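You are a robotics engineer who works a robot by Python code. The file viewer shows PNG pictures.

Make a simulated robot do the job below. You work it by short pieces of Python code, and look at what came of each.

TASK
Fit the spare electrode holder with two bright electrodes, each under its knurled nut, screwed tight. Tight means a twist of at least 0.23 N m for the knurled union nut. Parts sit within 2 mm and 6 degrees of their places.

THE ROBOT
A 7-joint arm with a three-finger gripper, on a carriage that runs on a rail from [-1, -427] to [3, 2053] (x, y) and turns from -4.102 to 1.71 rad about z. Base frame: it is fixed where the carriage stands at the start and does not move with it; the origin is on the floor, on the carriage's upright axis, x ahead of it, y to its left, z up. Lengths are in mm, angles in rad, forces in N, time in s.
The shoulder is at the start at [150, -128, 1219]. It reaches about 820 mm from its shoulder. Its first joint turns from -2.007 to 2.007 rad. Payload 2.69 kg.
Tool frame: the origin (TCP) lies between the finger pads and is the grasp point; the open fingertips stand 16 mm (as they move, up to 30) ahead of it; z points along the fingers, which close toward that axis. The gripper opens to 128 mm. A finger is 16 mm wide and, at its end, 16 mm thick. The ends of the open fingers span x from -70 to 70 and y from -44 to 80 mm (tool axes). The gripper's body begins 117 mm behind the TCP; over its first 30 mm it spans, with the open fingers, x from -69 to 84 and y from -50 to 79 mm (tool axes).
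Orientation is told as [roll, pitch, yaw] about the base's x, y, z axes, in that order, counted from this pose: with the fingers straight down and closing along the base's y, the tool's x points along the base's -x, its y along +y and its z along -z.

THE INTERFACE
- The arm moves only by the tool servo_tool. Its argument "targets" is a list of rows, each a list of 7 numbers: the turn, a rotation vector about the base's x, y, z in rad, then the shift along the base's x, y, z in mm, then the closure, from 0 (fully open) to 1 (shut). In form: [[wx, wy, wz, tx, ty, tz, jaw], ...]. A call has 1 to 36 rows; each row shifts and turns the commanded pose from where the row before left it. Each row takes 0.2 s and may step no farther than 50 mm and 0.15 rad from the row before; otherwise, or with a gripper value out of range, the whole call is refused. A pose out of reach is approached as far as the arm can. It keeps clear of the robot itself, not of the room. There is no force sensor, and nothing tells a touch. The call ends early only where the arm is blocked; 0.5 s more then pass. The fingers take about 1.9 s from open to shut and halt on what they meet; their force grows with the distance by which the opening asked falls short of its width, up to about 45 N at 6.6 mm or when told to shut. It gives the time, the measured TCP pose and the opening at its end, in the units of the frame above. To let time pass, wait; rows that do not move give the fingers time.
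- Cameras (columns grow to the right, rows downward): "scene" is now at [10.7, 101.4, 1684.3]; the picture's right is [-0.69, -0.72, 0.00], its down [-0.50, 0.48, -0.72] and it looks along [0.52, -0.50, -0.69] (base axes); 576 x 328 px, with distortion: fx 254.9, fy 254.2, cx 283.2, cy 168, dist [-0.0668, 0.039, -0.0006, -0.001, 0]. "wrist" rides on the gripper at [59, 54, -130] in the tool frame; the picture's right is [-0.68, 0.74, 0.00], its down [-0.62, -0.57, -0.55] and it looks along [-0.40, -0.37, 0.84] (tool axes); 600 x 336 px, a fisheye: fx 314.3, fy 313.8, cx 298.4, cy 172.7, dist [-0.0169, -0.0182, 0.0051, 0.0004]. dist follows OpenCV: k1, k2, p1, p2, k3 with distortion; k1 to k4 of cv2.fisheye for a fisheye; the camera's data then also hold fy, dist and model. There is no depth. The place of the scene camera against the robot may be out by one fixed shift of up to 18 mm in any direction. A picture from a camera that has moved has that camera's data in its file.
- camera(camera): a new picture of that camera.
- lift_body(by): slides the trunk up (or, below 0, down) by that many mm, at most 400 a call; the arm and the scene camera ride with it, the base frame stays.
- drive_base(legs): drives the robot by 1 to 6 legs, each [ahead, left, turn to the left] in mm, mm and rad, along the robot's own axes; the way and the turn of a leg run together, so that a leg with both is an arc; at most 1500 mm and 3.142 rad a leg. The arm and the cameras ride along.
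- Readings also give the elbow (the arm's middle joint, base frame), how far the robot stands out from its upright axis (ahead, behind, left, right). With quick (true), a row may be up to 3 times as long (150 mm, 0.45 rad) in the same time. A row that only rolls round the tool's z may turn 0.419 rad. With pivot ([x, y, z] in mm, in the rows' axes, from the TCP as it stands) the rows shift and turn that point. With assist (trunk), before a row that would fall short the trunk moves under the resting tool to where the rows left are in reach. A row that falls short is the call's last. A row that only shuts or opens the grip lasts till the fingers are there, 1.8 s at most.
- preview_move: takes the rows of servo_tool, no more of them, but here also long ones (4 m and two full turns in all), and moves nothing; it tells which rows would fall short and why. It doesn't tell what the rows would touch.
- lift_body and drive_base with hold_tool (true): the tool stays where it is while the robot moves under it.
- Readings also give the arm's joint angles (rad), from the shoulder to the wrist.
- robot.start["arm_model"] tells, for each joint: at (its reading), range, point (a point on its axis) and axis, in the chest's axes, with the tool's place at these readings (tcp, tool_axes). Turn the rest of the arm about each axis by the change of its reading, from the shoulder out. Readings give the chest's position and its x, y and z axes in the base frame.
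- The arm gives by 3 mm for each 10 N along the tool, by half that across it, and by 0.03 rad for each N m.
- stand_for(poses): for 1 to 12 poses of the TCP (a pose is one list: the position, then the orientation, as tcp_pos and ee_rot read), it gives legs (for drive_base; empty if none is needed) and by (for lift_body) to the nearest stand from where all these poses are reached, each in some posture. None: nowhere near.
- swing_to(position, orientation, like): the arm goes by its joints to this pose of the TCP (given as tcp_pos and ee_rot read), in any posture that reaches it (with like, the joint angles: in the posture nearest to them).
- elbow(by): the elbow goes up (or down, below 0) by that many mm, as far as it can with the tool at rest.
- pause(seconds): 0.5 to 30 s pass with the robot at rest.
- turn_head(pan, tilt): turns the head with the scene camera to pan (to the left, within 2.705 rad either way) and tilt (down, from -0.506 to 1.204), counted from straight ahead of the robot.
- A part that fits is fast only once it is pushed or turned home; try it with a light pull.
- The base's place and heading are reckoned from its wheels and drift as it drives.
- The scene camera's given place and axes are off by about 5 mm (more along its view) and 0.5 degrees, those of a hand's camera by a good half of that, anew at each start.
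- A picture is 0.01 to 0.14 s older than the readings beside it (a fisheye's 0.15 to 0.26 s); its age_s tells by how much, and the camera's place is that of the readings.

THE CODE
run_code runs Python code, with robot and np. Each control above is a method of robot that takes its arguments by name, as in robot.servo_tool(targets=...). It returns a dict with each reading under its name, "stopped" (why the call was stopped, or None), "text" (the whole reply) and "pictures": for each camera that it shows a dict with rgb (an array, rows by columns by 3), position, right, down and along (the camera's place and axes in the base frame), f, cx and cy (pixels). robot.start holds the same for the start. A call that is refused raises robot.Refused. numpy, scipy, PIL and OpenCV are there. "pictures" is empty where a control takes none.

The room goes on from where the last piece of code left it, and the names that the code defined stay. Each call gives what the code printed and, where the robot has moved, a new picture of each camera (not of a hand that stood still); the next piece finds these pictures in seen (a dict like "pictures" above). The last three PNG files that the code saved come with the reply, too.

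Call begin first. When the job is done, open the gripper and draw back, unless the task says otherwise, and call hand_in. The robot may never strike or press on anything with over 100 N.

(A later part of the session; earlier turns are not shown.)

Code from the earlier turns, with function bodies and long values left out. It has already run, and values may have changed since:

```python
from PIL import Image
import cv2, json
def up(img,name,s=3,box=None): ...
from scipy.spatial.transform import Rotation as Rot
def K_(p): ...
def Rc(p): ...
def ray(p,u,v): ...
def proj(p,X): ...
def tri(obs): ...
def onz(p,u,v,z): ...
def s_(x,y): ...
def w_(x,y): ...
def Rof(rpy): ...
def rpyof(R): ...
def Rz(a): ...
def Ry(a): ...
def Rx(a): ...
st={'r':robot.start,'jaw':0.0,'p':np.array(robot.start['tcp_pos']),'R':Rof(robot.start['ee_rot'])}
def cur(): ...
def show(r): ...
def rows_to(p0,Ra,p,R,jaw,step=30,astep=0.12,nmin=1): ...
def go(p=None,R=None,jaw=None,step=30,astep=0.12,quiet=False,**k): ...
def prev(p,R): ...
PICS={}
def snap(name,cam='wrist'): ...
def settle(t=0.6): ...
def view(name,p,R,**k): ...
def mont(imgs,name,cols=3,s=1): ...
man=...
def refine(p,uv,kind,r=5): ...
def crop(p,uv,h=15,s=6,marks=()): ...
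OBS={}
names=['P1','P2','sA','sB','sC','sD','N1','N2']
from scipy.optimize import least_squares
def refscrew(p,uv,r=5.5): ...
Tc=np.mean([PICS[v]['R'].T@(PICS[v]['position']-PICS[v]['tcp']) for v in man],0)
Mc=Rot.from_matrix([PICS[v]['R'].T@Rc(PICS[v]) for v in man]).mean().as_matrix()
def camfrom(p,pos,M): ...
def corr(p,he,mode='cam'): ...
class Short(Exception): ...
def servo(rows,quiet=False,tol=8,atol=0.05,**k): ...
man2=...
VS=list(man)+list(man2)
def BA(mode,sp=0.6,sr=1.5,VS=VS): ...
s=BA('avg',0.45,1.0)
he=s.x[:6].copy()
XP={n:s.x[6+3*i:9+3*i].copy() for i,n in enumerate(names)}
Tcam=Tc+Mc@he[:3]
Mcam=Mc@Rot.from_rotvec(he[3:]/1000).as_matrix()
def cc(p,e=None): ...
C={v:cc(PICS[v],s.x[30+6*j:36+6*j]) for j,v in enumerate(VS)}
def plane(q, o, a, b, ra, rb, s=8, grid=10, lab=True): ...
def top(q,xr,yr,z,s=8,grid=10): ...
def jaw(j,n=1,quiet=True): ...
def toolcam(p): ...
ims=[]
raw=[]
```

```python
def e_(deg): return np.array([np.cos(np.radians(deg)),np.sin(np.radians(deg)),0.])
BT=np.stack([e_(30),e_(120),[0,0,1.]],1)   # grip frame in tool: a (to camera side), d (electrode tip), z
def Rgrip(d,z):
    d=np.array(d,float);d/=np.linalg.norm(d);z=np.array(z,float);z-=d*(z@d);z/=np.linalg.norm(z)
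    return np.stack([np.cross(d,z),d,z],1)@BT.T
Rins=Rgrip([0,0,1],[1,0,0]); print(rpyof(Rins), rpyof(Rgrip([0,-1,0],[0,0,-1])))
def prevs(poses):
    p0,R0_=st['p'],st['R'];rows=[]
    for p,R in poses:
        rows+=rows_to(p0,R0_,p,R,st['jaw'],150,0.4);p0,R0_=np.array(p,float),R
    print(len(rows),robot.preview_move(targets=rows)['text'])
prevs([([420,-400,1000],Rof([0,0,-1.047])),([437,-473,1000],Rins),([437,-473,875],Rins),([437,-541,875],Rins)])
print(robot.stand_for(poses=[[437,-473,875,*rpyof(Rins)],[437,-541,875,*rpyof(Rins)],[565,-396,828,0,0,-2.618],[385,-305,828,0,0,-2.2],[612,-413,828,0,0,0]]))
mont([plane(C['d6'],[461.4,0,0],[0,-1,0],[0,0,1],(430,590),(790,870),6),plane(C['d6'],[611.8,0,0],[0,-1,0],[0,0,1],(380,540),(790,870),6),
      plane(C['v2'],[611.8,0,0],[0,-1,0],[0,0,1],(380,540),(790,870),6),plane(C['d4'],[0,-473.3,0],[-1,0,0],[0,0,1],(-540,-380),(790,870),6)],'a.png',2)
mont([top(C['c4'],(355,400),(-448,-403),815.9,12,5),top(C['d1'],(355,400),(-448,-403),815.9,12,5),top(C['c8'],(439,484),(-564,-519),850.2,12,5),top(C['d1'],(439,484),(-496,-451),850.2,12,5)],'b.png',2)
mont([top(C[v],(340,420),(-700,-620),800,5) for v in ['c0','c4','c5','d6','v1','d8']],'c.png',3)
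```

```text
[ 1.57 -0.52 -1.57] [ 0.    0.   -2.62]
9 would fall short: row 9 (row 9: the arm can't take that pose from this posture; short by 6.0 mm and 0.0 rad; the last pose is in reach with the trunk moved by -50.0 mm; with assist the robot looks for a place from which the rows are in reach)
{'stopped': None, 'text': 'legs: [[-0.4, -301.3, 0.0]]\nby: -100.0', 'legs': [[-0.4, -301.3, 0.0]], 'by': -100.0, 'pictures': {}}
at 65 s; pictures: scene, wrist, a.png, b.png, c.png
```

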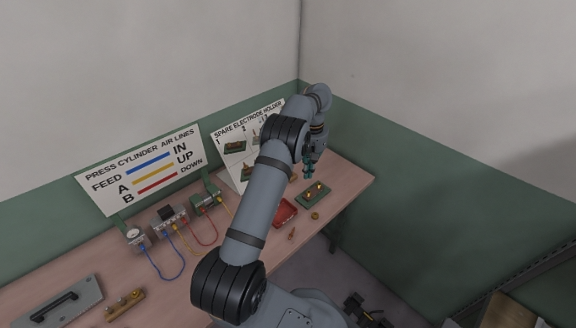

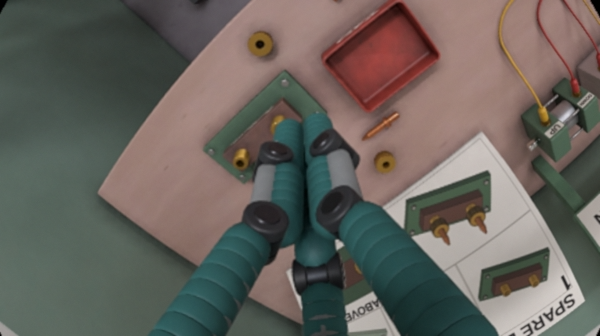

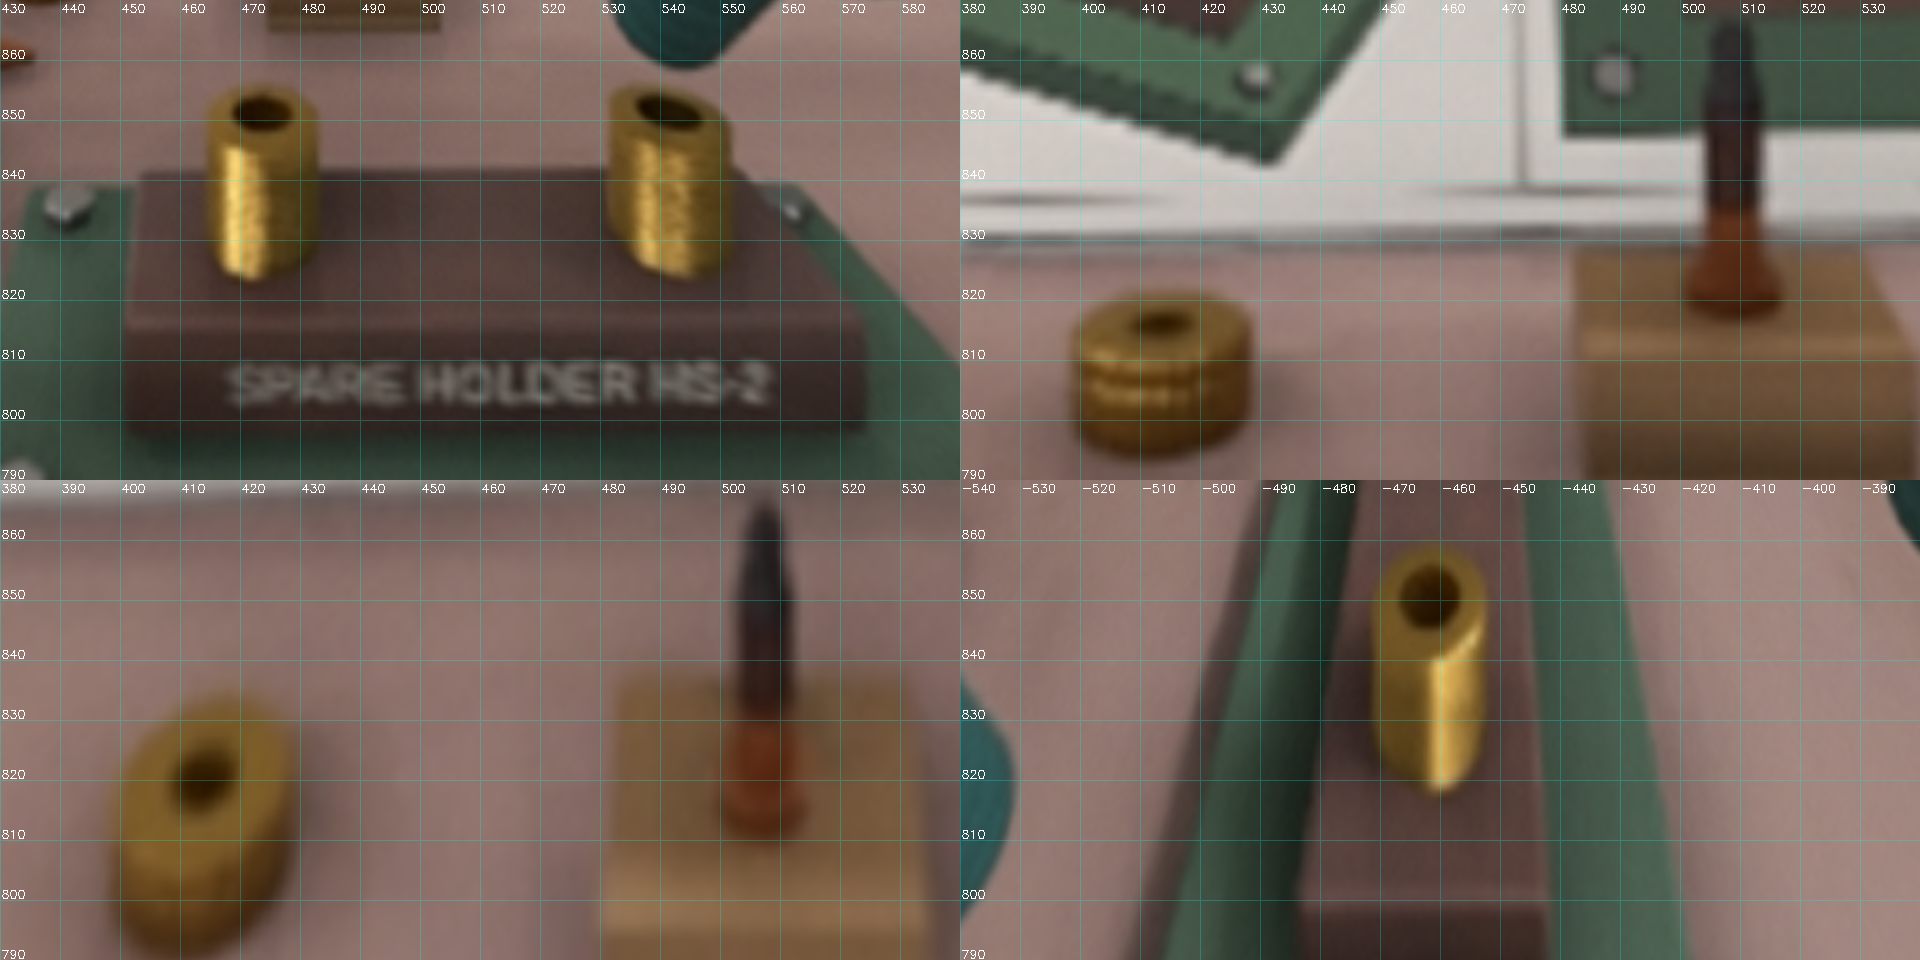

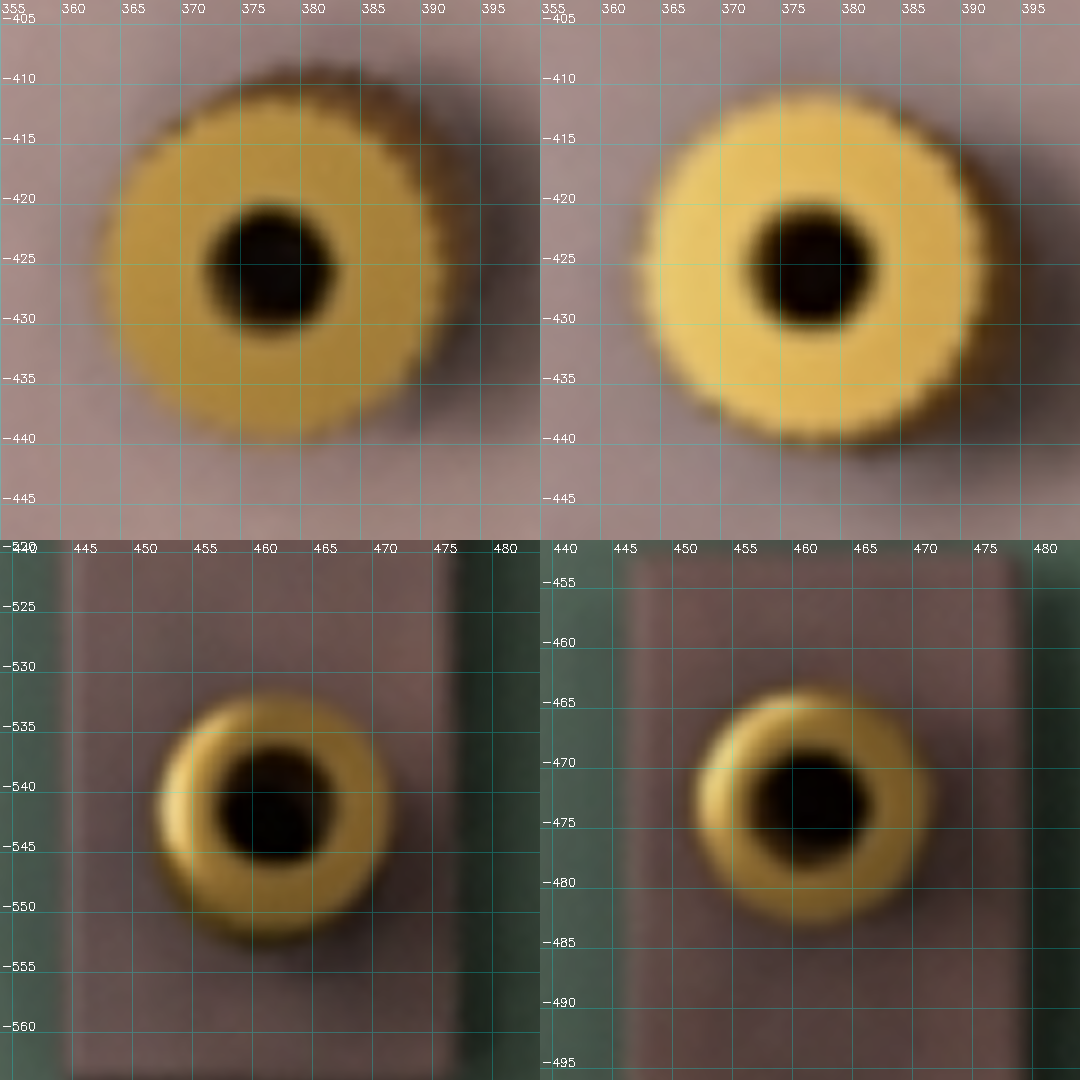

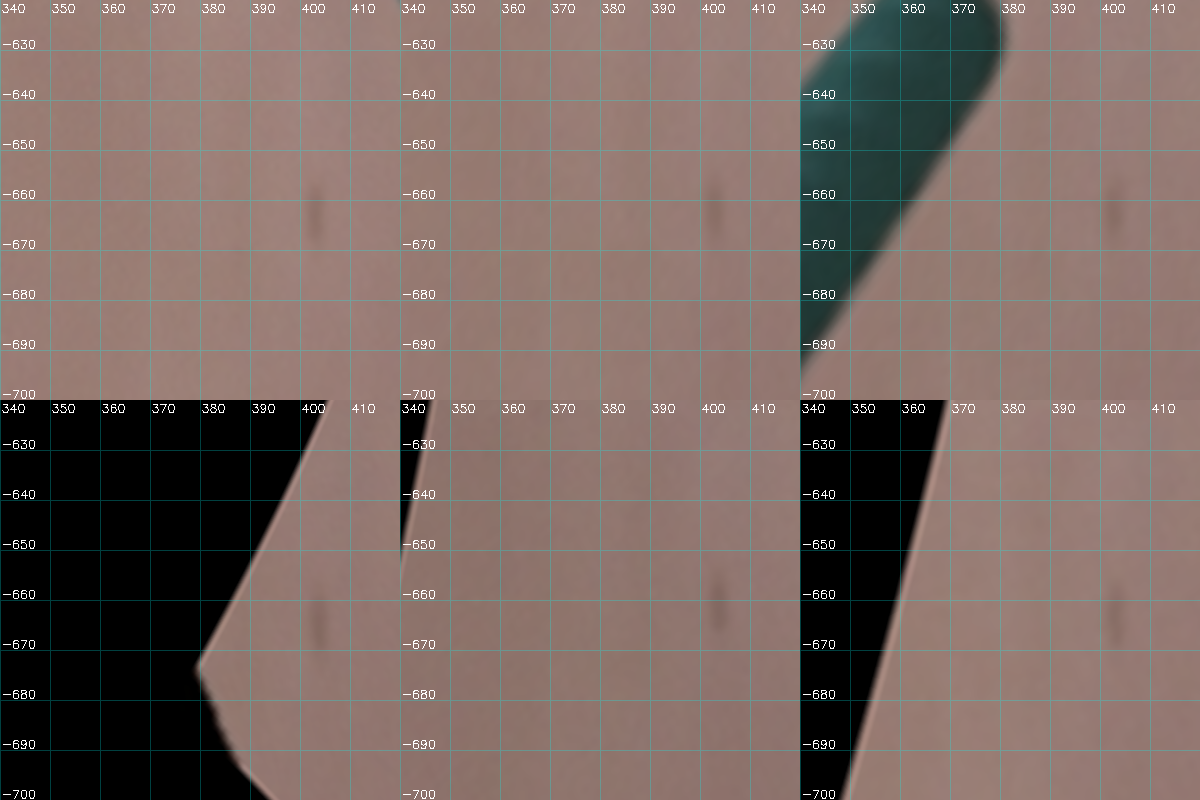

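```python
go([420,-250,1100],Rof([0,0,0.0]),jaw=0.0)
r=robot.drive_base(legs=[[0,-200,0]]); st['r']=r; print(r['text'])
r=robot.lift_body(by=-100); st['r']=r; print(r['text'])
st['p'],st['R']=cur()
prevs([([420,-400,1000],Rof([0,0,-1.047])),([437,-473,1000],Rins),([437,-473,875],Rins),([437,-541,875],Rins)])
prevs([([565,-396,950],Rof([0,0,-2.618])),([565,-396,828],Rof([0,0,-2.618])),([612,-413,828],Rof([0,0,-2.618])),([385,-305,828],Rof([0,0,-2.2])),([461,-541,960],Rof([0,0,-2.2]))])
```

```text
t 66.2 tcp [421.5, -249.0, 1098.8] rot [0.002, 0.004, 0.0] gap 125.0 q [-0.808, 1.772, 0.7, 1.218, -0.421, 1.456, -1.384] stop None
clock: 68.1
tcp_pos: [418.6, -448.4, 1097.9]
ee_rot: [0.006, 0.005, 0.001]
finger_gap: 128.1
joint angles: [-0.805, 1.772, 0.702, 1.218, -0.422, 1.459, -1.388]
elbow: [288.5, -259.7, 1426.1]
trunk travel left (down, up): [-845.0, 145.0]
robot x, y, heading: [-2.1, -200.9, -0.0]
stands out: [500.0, 218.0, 2461.0, 439.0]
chest position: [1.0, -199.3, 1227.2]
chest axes: [[1.0, -0.0012, 0.0], [0.0012, 1.0, 0.0009], [0.0, -0.0009, 1.0]]
head pan, tilt: [-0.761, 0.766]
clock: 69.9
tcp_pos: [419.1, -448.7, 998.8]
ee_rot: [0.008, 0.005, 0.0]
finger_gap: 128.1
joint angles: [-0.817, 1.782, 0.709, 1.208, -0.422, 1.463, -1.388]
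elbow: [290.5, -260.9, 1327.4]
trunk travel left (down, up): [-745.0, 245.0]
robot x, y, heading: [-2.1, -201.4, -0.0]
stands out: [500.0, 218.0, 2462.0, 438.0]
chest position: [0.8, -199.5, 1129.8]
chest axes: [[1.0, -0.0011, 0.0001], [0.0011, 1.0, 0.0], [-0.0001, 0.0, 1.0]]
head pan, tilt: [-0.761, 0.766]
9 every row is in reach
13 every row is in reach
at 70 s; pictures: scene, wrist
```

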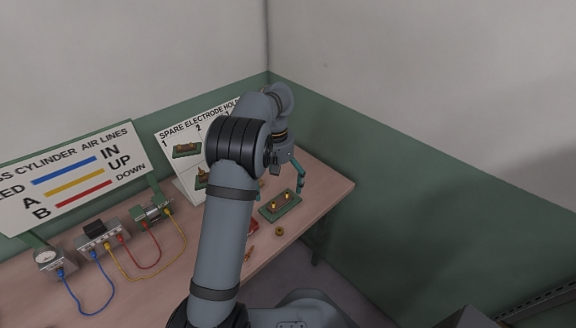

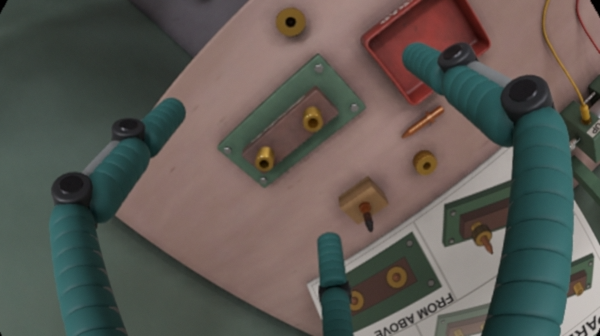

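```python
XP['P1'][2]=XP['P2'][2]=850.07
def detect(q,use=names,shift=(0,0)):
    out={}
    for n in use:
        uv=proj(q,XP[n])[0]+np.array(shift)
        if not(8<uv[0]<592 and 8<uv[1]<328): continue
        sc=314/np.linalg.norm(XP[n]-q['position'])
        with np.errstate(all='ignore'):
            w=refscrew(q,uv,sc*4.6) if n[0]=='s' else refine(q,uv,'dark',sc*5.6)
        if not np.isfinite(w).all(): continue
        # reject if teal finger near
        x,y=int(round(w[0])),int(round(w[1])); h=int(sc*6); pa=q['rgb'][max(0,y-h):y+h+1,max(0,x-h):x+h+1].astype(float)
        teal=((pa[...,2]-pa[...,0]>18)&(pa[...,1]-pa[...,0]>18)).mean()
        if teal>0.02: continue
        out[n]=w
    return out
def fitpose(q,det,sp=2.0,sr=2.0):
    ns=list(det)
    def mk(e):
        R=Rot.from_rotvec(e[3:]/1000).as_matrix()@q['R']; t=q['tcp']+e[:3]
        c=camfrom(q,t+R@Tcam,R@Mcam); c['R']=R;c['tcp']=t; return c
    def res(e): return np.r_[((proj(mk(e),[XP[n] for n in ns])-np.array([det[n] for n in ns]))/0.35).ravel(),e[:3]/sp,e[3:]/sr]
    s=least_squares(res,np.zeros(6),loss='soft_l1',f_scale=1.5)
    return mk(s.x),s.x,dict(zip(ns,np.hypot(*(s.fun[:-6].reshape(-1,2)*0.35).T).round(1)))
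def reg(name,use=names,verbose=True,**k):
    q=cc(PICS[name]); q2=q
    for it in range(3):
        det=detect(q2,use); q2,e,rs=fitpose(q,det,**k)
    if verbose: print(name,'offset true-read',e,{k:float(v) for k,v in rs.items()})
    q2['det']=det; q2['e']=e; C[name]=q2; return q2
def overlay(q,pts=None,s=2):
    im=cv2.resize(q['rgb'],None,fx=s,fy=s,interpolation=cv2.INTER_CUBIC)
    for uv in proj(q,pts if pts is not None else [XP[n] for n in names]): cv2.circle(im,(int((uv[0]+.5)*s),int((uv[1]+.5)*s)),2,(0,255,255),-1)
    return im
view('e0',[450,-450,930],Rof([0,0,0.4]))
view('e1',[460,-460,930],Rof([0,0,-1.0]))
view('e2',[480,-470,940],Rof([0,0,-2.4]))
mont([overlay(reg('e%d'%i),s=1.5) for i in range(3)],'a.png',2)
```

```text
e0 [-0.9 -0.3 -0.3] [-0.39  0.92 -3.  ] [-0.822, 1.733, 0.86, 1.21, -0.353, 1.262, -1.658]
e1 [-1.3  0.1 -0.2] [-0.54  0.84  1.  ] [-0.822, 1.73, 0.913, 1.077, -0.387, 1.36, -0.293]
e2 [1.2 0.7 0.3] [0.92 4.91 1.99] [-0.747, 1.637, 0.946, 0.934, -0.44, 1.506, 1.072]
e0 offset true-read [ 0.71  0.26  0.24 -0.61 -0.01  0.07] {'P1': 0.3, 'P2': 0.5, 'sA': 0.1, 'sB': 0.2, 'sD': 0.5, 'N2': 0.1}
e1 offset true-read [ 0.52  0.37  0.14 -0.36  0.14  0.66] {'P1': 0.3, 'P2': 0.6, 'sA': 0.1, 'sB': 0.3, 'sC': 0.3, 'sD': 0.2, 'N1': 0.3, 'N2': 0.3}
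e2 offset true-read [ 0.14  0.27  0.06 -0.57 -0.26 -0.15] {'P1': 0.3, 'P2': 0.2, 'sA': 0.2, 'sB': 0.2, 'sC': 0.2, 'N1': 0.2}
at 78 s; pictures: scene, wrist, a.png
```

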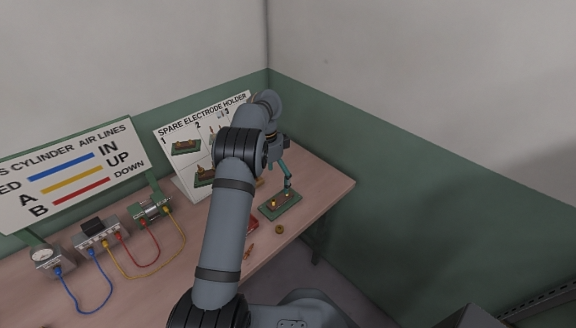

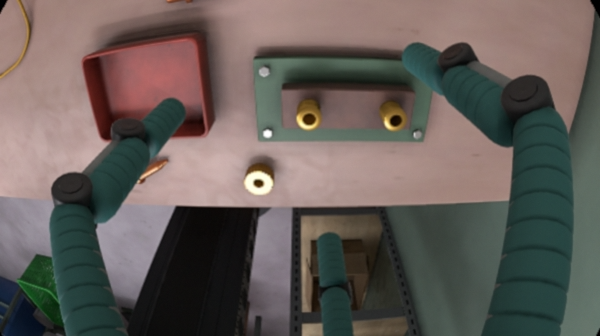

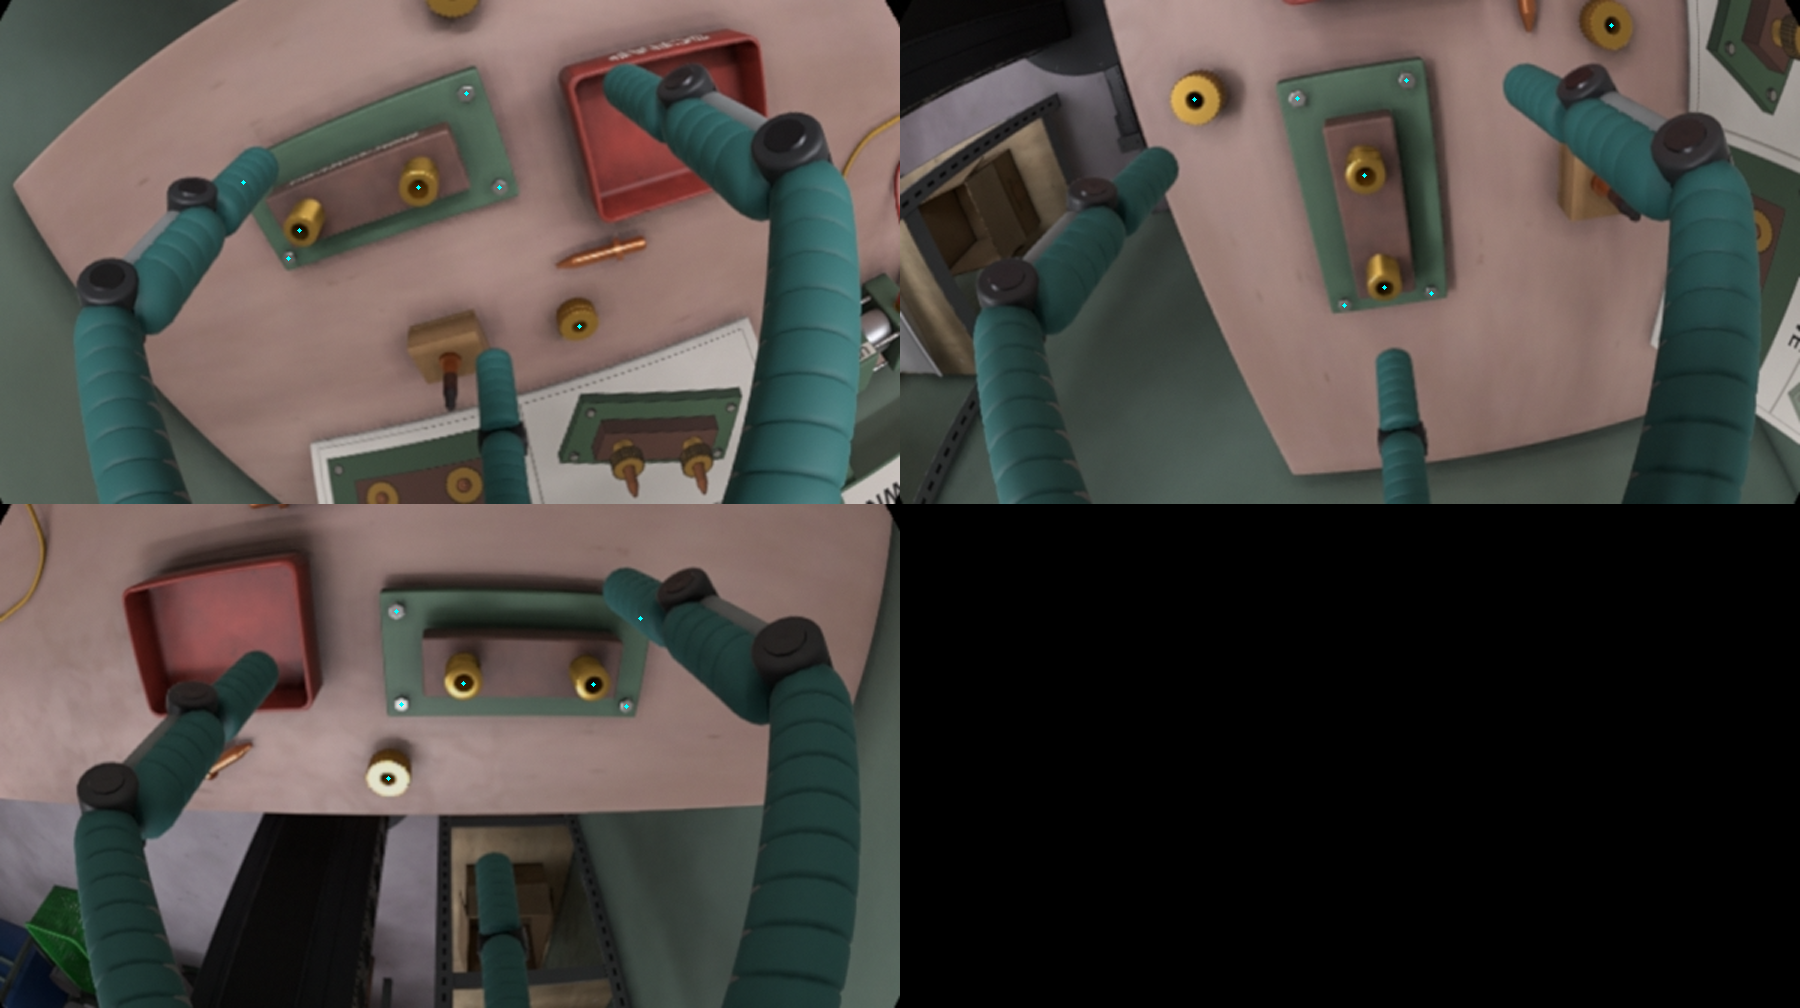

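```python
go([430,-473,980],Rof([0,0,-1.047]),jaw=0.85)
go([437,-473,980],Rins,astep=0.1)
go([437,-473,920],Rins,step=15)
r=settle(); print(r['text'])
r=robot.turn_head(pan=-0.7,tilt=1.0); st['r']=r
snap('h0'); q=reg('h0',use=['sA','sB','sC','P1']); Image.fromarray(overlay(q)).save('a.png')
p=snap('sh0','scene'); up(p['rgb'],'b.png',3)
```

```text
t 81.3 tcp [429.6, -471.0, 979.6] rot [0.001, -0.002, -1.044] gap 19.2 q [-0.698, 1.679, 0.728, 1.203, -0.41, 1.431, -0.349] stop None
t 85.0 tcp [434.7, -472.8, 978.5] rot [1.566, -0.522, -1.572] gap 19.2 q [-0.403, 2.119, 1.119, 1.897, 0.803, 1.93, -2.595] stop None
t 86.3 tcp [435.6, -470.0, 917.9] rot [1.569, -0.523, -1.569] gap 19.2 q [-0.361, 2.089, 1.321, 1.78, 0.796, 1.916, -2.674] stop None
clock: 86.9
tcp_pos: [434.5, -471.0, 918.7]
ee_rot: [1.566, -0.522, -1.572]
finger_gap: 19.2
joint angles: [-0.361, 2.089, 1.318, 1.784, 0.798, 1.913, -2.67]
elbow: [161.9, -428.3, 1151.2]
trunk travel left (down, up): [-730.0, 260.0]
robot x, y, heading: [-2.1, -201.4, -0.0]
stands out: [464.0, 218.0, 2462.0, 438.0]
chest position: [-0.3, -198.7, 1113.6]
chest axes: [[1.0, -0.0011, 0.0], [0.0011, 1.0, 0.0], [0.0, 0.0, 1.0]]
head pan, tilt: [-0.761, 0.766]
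h0 offset true-read [ 1.26 -0.05 -0.31  0.39 -0.34 -0.32] {'sA': 0.1, 'sB': 0.1, 'P1': 0.2}
at 88 s; pictures: scene, wrist, a.png, b.png
```

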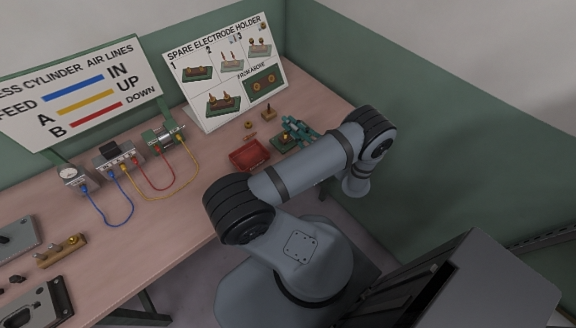

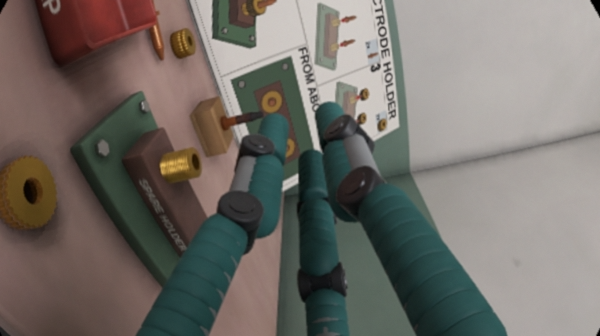

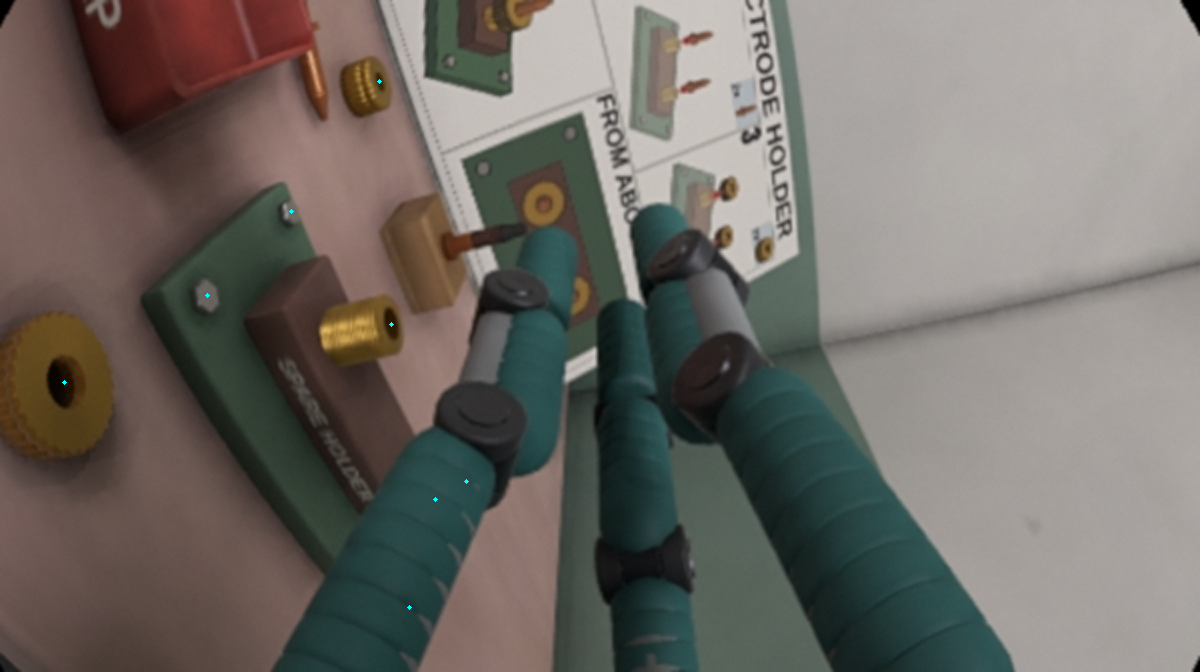

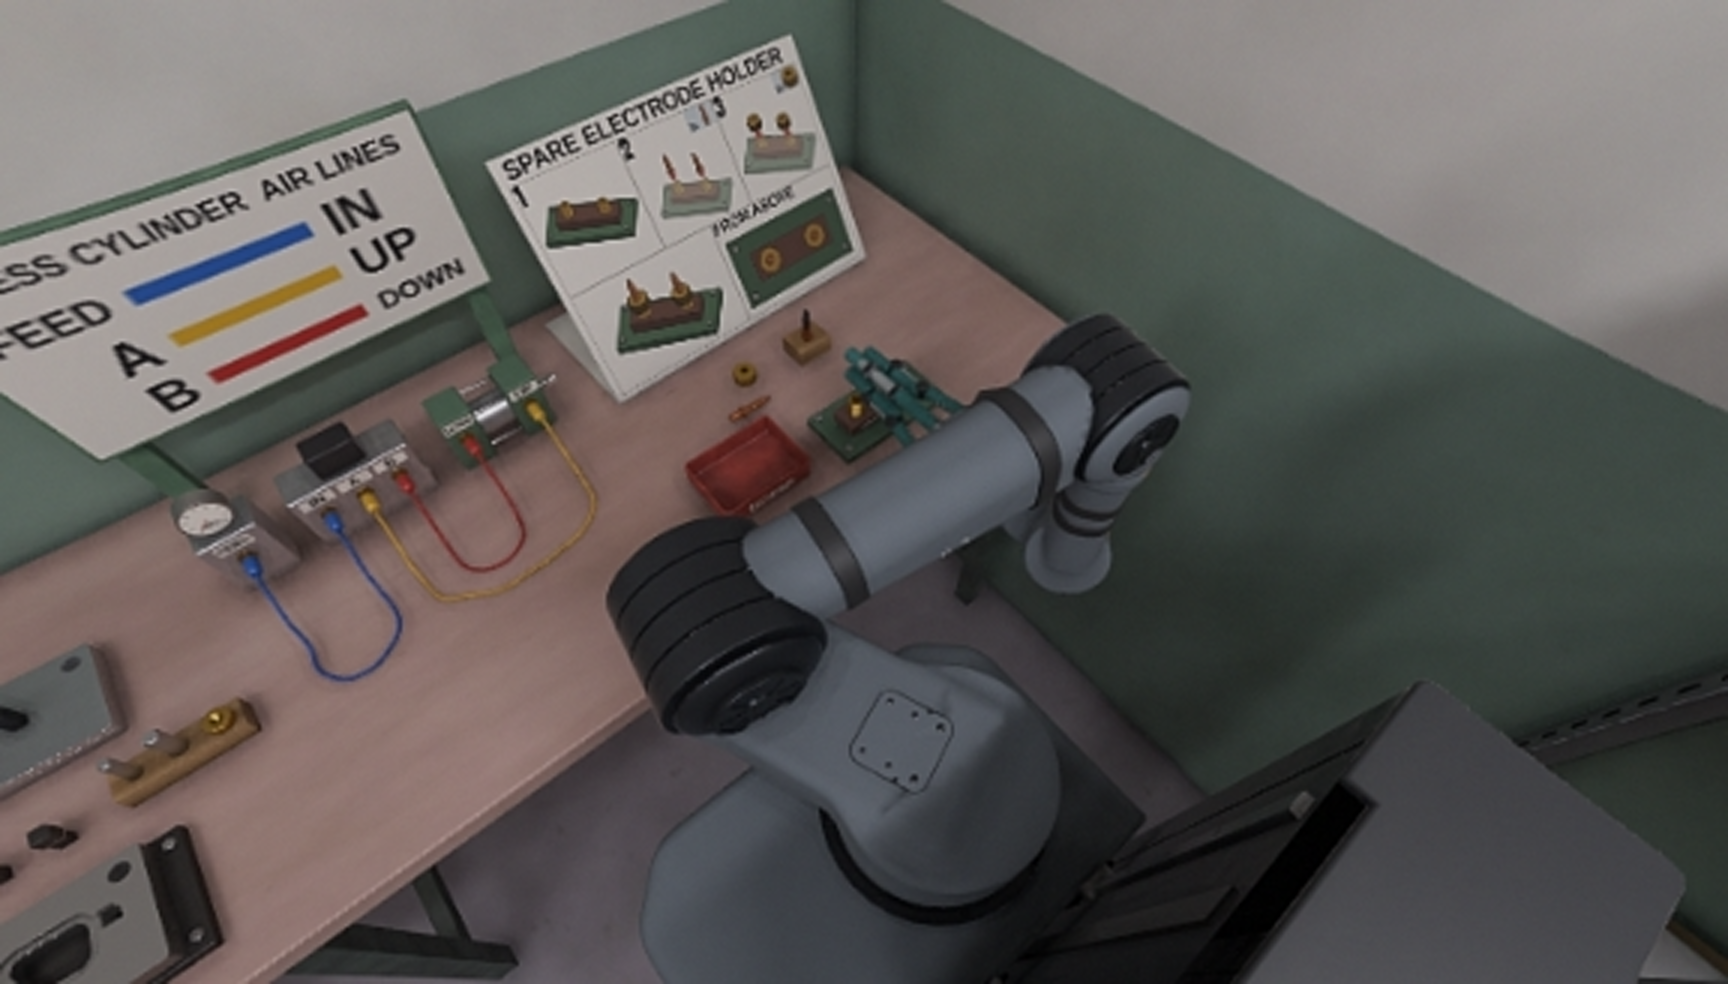

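```python
go([437,-473,980],Rins)
go([430,-473,980],Rof([0,0,-1.047]),astep=0.1)
go([400,-330,930],Rof([0,0,-2.185]),jaw=0.0)
view('f0',[400,-310,880],Rof([0,0,-2.185]))
view('f1',[385,-290,880],Rof([0,0,-0.7]))
view('f2',[375,-310,880],Rof([0,0,0.9]))
for v in ['f0','f1','f2']: C[v]=cc(PICS[v])
mont([top(C[v],(355,410),(-340,-255),806,10) for v in ['f0','f1','f2']],'a.png',3)
mont([C[v]['rgb'] for v in ['f0','f1','f2']],'b.png',3)
```

```text
t 88.9 tcp [434.2, -471.1, 978.2] rot [1.56, -0.523, -1.57] gap 19.2 q [-0.394, 2.115, 1.114, 1.908, 0.801, 1.925, -2.595] stop None
t 92.5 tcp [429.4, -471.7, 979.0] rot [-0.005, -0.003, -1.042] gap 19.2 q [-0.206, 1.155, 0.456, 1.688, -0.326, 1.169, -0.223] stop None
t 95.2 tcp [399.7, -328.1, 927.8] rot [0.002, 0.004, -2.18] gap 127.4 q [-0.639, 1.45, 0.384, 2.11, -0.19, 0.754, 1.169] stop None
f0 [-0.9  1.7 -1.6] [ 3.27 -2.3   5.  ] [-0.738, 1.504, 0.553, 2.155, -0.119, 0.503, 1.276]
f1 [-1.4  1.7 -0.9] [-3.58  0.41 -3.  ] [-0.682, 1.431, 0.487, 2.318, -0.105, 0.389, -0.14]
f2 [-2.4  1.5 -0.8] [ 0.16 -1.41 -1.  ] [-0.562, 1.382, 0.459, 2.367, -0.086, 0.363, -1.817]
at 104 s; pictures: scene, wrist, a.png, b.png
```

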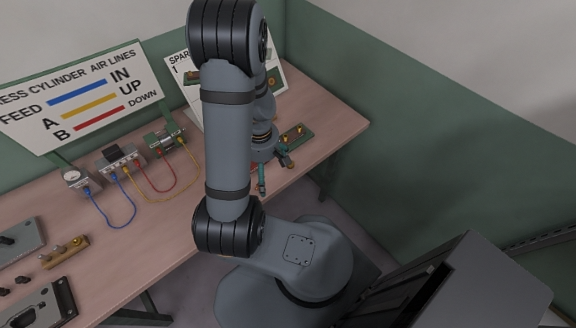

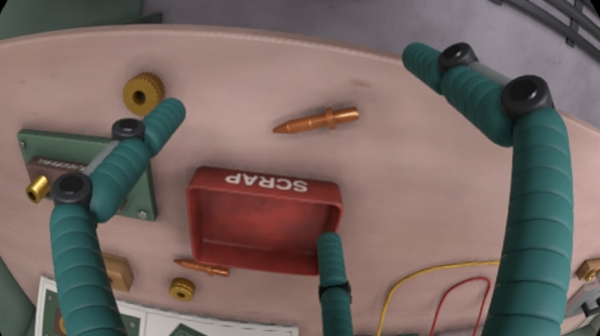

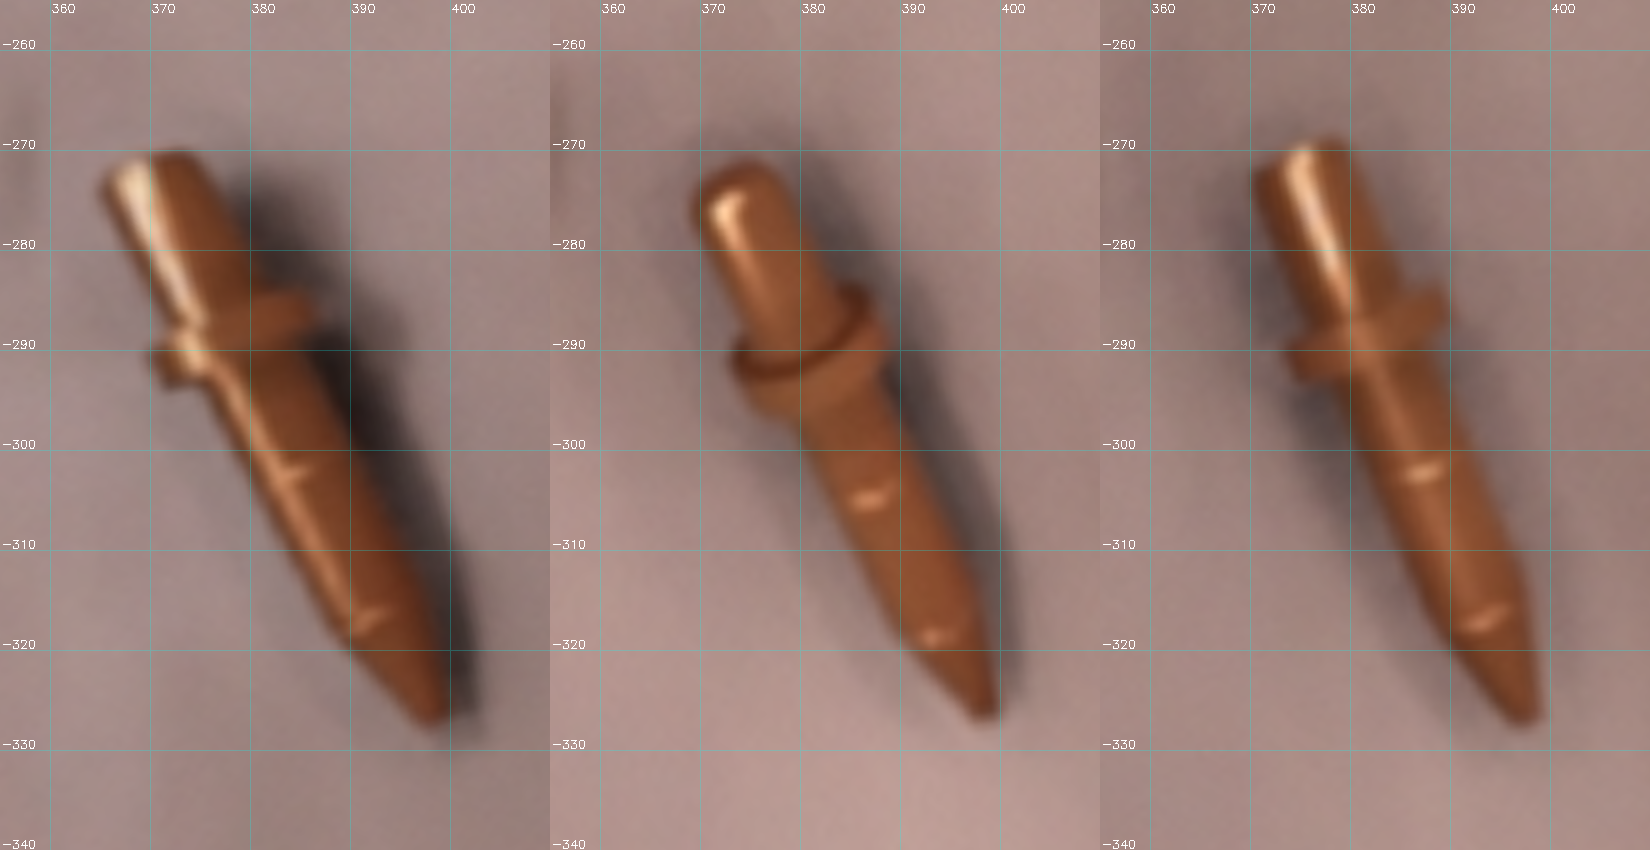

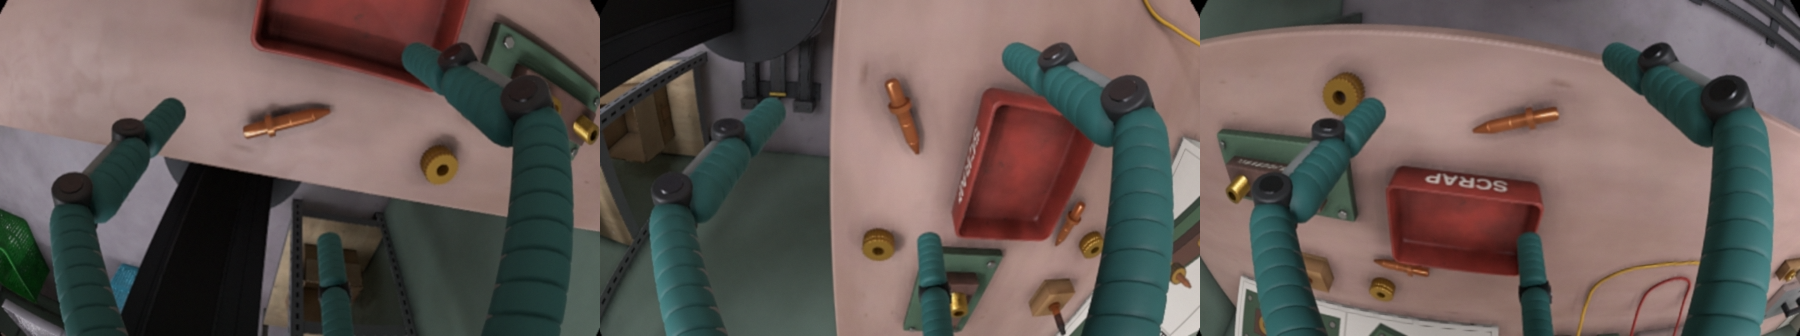

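```python
def coppermask(q):
    im=q['rgb'].astype(float); R,G,B=im[...,0],im[...,1],im[...,2]
    f=(R-B)/(R+G+B+30)
    m=np.clip((f-0.115)/(0.33-0.115),0,1)
    m=np.maximum(m,np.clip((G-B-12)/20,0,1)*(R>G+15)*(R>170))
    return m
def tealmask(q):
    im=q['rgb'].astype(float); return (im[...,2]-im[...,0]>3)&(im[...,1]-im[...,0]>3)
def frame(d):
    d=np.array(d,float);d/=np.linalg.norm(d); a=np.cross(d,[0,0,1.] if abs(d[2])<0.8 else [1.,0,0]);a/=np.linalg.norm(a); return d,a,np.cross(d,a)
TH=np.linspace(0,2*np.pi,24,endpoint=False)
def segs(g):
    Ls,Lc,Lb,L,rs,rc,rb,rt=g
    return [((0,rs),(Ls,rs)),((Ls,rc),(Lc,rc)),((Lc,rb),(Lb,rb)),((Lb,rb),(L,rt))]
def hulls(q,o,d,sg):
    d,a,b=frame(d); ring=np.cos(TH)[:,None]*a+np.sin(TH)[:,None]*b
    out=[]
    for s_ in sg:
        uv=proj(q,np.vstack([o+d*s+ring*r for s,r in s_])).astype(np.float32); out.append(cv2.convexHull(uv)[:,0].astype(float))
    return out
def sdf(hs,P):
    best=np.full(len(P),1e9)
    for h in hs:
        e=np.roll(h,-1,0)-h; n=np.stack([e[:,1],-e[:,0]],1); L=np.linalg.norm(n,axis=1); ok=L>1e-6; n=n[ok]/L[ok,None]; hh=h[ok]
        if ((hh.mean(0)-hh)*n).sum(1).mean()>0: n=-n
        best=np.minimum(best,(P@n.T-(hh*n).sum(1)).max(1))
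    return best
def drawm(q,o,d,sg,s=6,h=60,c=None):
    hs=hulls(q,o,d,sg); c=np.vstack(hs).mean(0) if c is None else c; im=crop(q,c,h,s)
    for hh in hs: cv2.polylines(im,[np.round((hh-c+h)*s).astype(np.int32)],True,(0,255,255),1)
    return im
GE=np.array([18,22,50,62,4.5,7.5,4.75,2.0])
def fitE(qs,o,d,g=None,fitg=False,band=4,extra=None,masks=None):
    g=GE if g is None else g; o=np.array(o,float); d,a,b=frame(d); x=np.zeros(13 if fitg else 5)
    def un(x): return o+x[:3], d+a*x[3]/50+b*x[4]/50, (g+x[5:] if fitg else g)
    for it in range(2):
        oo,dd,gg=un(x); data=[]
        for i,q in enumerate(qs):
            hs=hulls(q,oo,dd,segs(gg)); A=np.vstack(hs); lo=np.maximum(A.min(0).astype(int)-10,0);hi=np.minimum(A.max(0).astype(int)+10,[599,335])
            yy,xx=np.mgrid[lo[1]:hi[1],lo[0]:hi[0]]; P=np.stack([xx.ravel(),yy.ravel()],1); sd=sdf(hs,P)
            bad=cv2.dilate(tealmask(q).astype(np.uint8),np.ones((3,3)))>0 if masks is None else masks[i]
            k=(np.abs(sd)<band)&~bad[P[:,1],P[:,0]]; P=P[k]; data.append((P,coppermask(q)[P[:,1],P[:,0]]))
        def res(x):
            oo,dd,gg=un(x)
            r=[1/(1+np.exp(np.clip(sdf(hulls(q,oo,dd,segs(gg)),P)/0.55,-30,30)))-m for q,(P,m) in zip(qs,data)]
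            if extra: r.append(extra(oo,dd/np.linalg.norm(dd)))
            return np.concatenate(r)
        def jac(x):
            return np.stack([(res(x+e)-res(x-e))/0.1 for e in np.eye(len(x))*0.05],1)
        s=least_squares(res,x,jac=jac,loss='soft_l1',f_scale=0.3,max_nfev=25); x=s.x
    oo,dd,gg=un(x); return oo,dd/np.linalg.norm(dd),gg
qs=[C[v] for v in ['f0','f1','f2']]
o1,d1,g=fitE(qs,[372.5,-271.5,809.5],[25,-55.5,-5],fitg=True); print(o1,d1,g,o1+d1*g[3])
mont([drawm(q,o1,d1,segs(g),5,55) for q in qs],'a.png',3)
```

```text
[ 372.9  -272.44  810.67] [ 0.42 -0.9  -0.11] [16.45 19.68 48.06 60.11  4.21  7.18  4.34  1.07] [ 398.28 -326.55  804.27]
at 104 s; pictures: a.png
```

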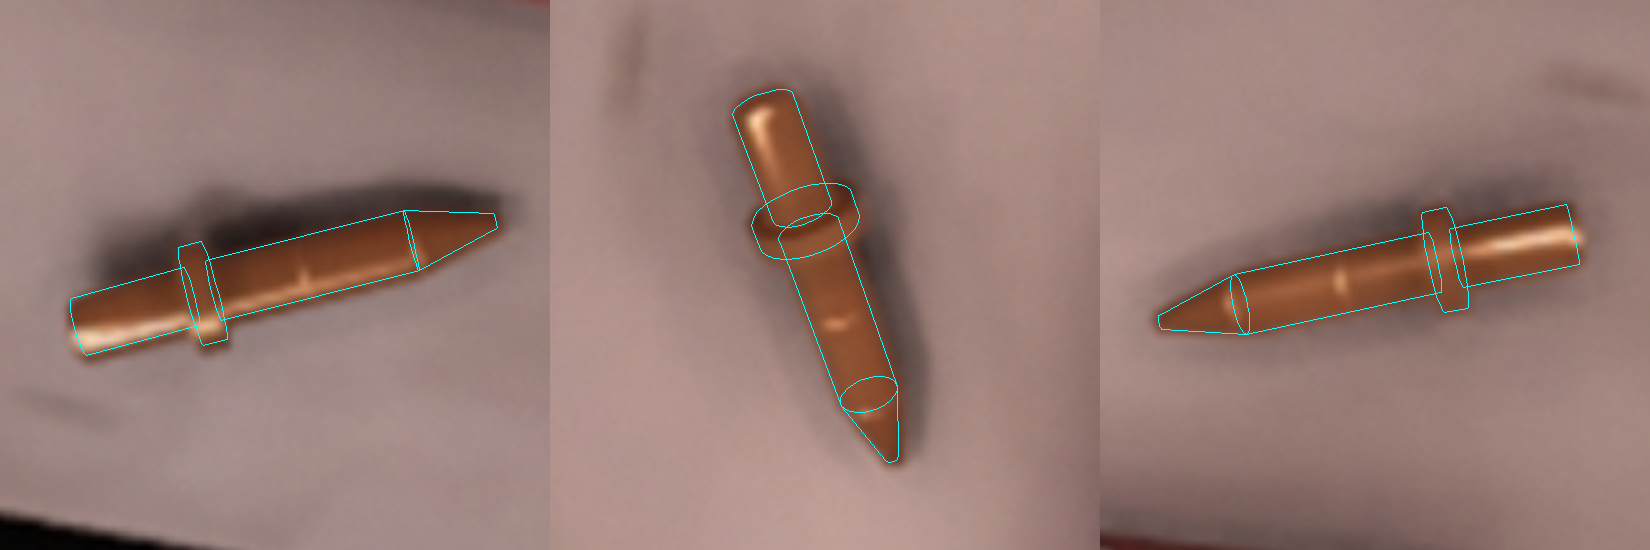

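```python
GE=np.array([16.4,20.2,48.5,60.5,4.3,7.3,4.4,1.2])
go([375,-368,900],Rof([0,0,-2.185]),jaw=0.86)
go([375,-368,840],step=20)
for z in [835,833,832,831,830,829,828,827,826]:
    go([375,-368,z],quiet=True); r=settle(0.5); p=snap('t'); q=cc(p)
    print(z,r['tcp_pos'],q['tcp'],r['ee_rot'],r['finger_gap'])
    if q['tcp'][2]-z>1.5: break
p=snap('t1')
go([375,-368,860],step=15)
up(p['rgb'],'a.png',2)
Image.fromarray(top(C['f2'],(310,400),(-400,-250),800.5,5)).save('b.png')
```

```text
t 109.5 tcp [373.5, -368.5, 899.5] rot [-0.002, 0.005, -2.191] gap 18.2 q [-0.55, 1.499, 0.475, 2.145, -0.148, 0.609, 1.075] stop None
t 110.6 tcp [372.2, -366.2, 838.2] rot [-0.001, 0.005, -2.187] gap 18.2 q [-0.578, 1.531, 0.668, 2.152, -0.084, 0.377, 1.126] stop None
835 [372.8, -367.1, 833.3] [ 372.89 -366.63  833.73] [-0.001, 0.005, -2.187] 18.2
833 [372.6, -366.8, 830.5] [ 372.84 -366.7   831.52] [-0.001, 0.005, -2.188] 18.2
832 [374.0, -366.4, 831.6] [ 373.53 -365.77  831.49] [-0.001, 0.005, -2.187] 18.2
831 [373.6, -366.3, 830.8] [ 374.03 -366.26  830.45] [-0.001, 0.005, -2.188] 18.2
830 [375.0, -366.2, 828.1] [ 374.56 -365.75  828.52] [-0.001, 0.005, -2.188] 18.2
829 [372.6, -365.5, 828.7] [ 373.07 -365.58  828.65] [-0.001, 0.004, -2.188] 17.7
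828 [372.8, -365.4, 828.7] [ 373.27 -365.52  828.63] [-0.001, 0.004, -2.188] 17.5
827 [373.1, -365.2, 828.7] [ 373.47 -364.77  828.31] [-0.001, 0.002, -2.186] 18.1
826 [373.1, -365.2, 828.7] [ 373.44 -364.75  828.31] [-0.001, 0.002, -2.186] 18.1
t 120.1 tcp [372.3, -365.0, 860.2] rot [-0.001, 0.004, -2.186] gap 18.1 q [-0.597, 1.548, 0.6, 2.142, -0.106, 0.464, 1.107] stop None
at 120 s; pictures: scene, wrist, a.png, b.png
```

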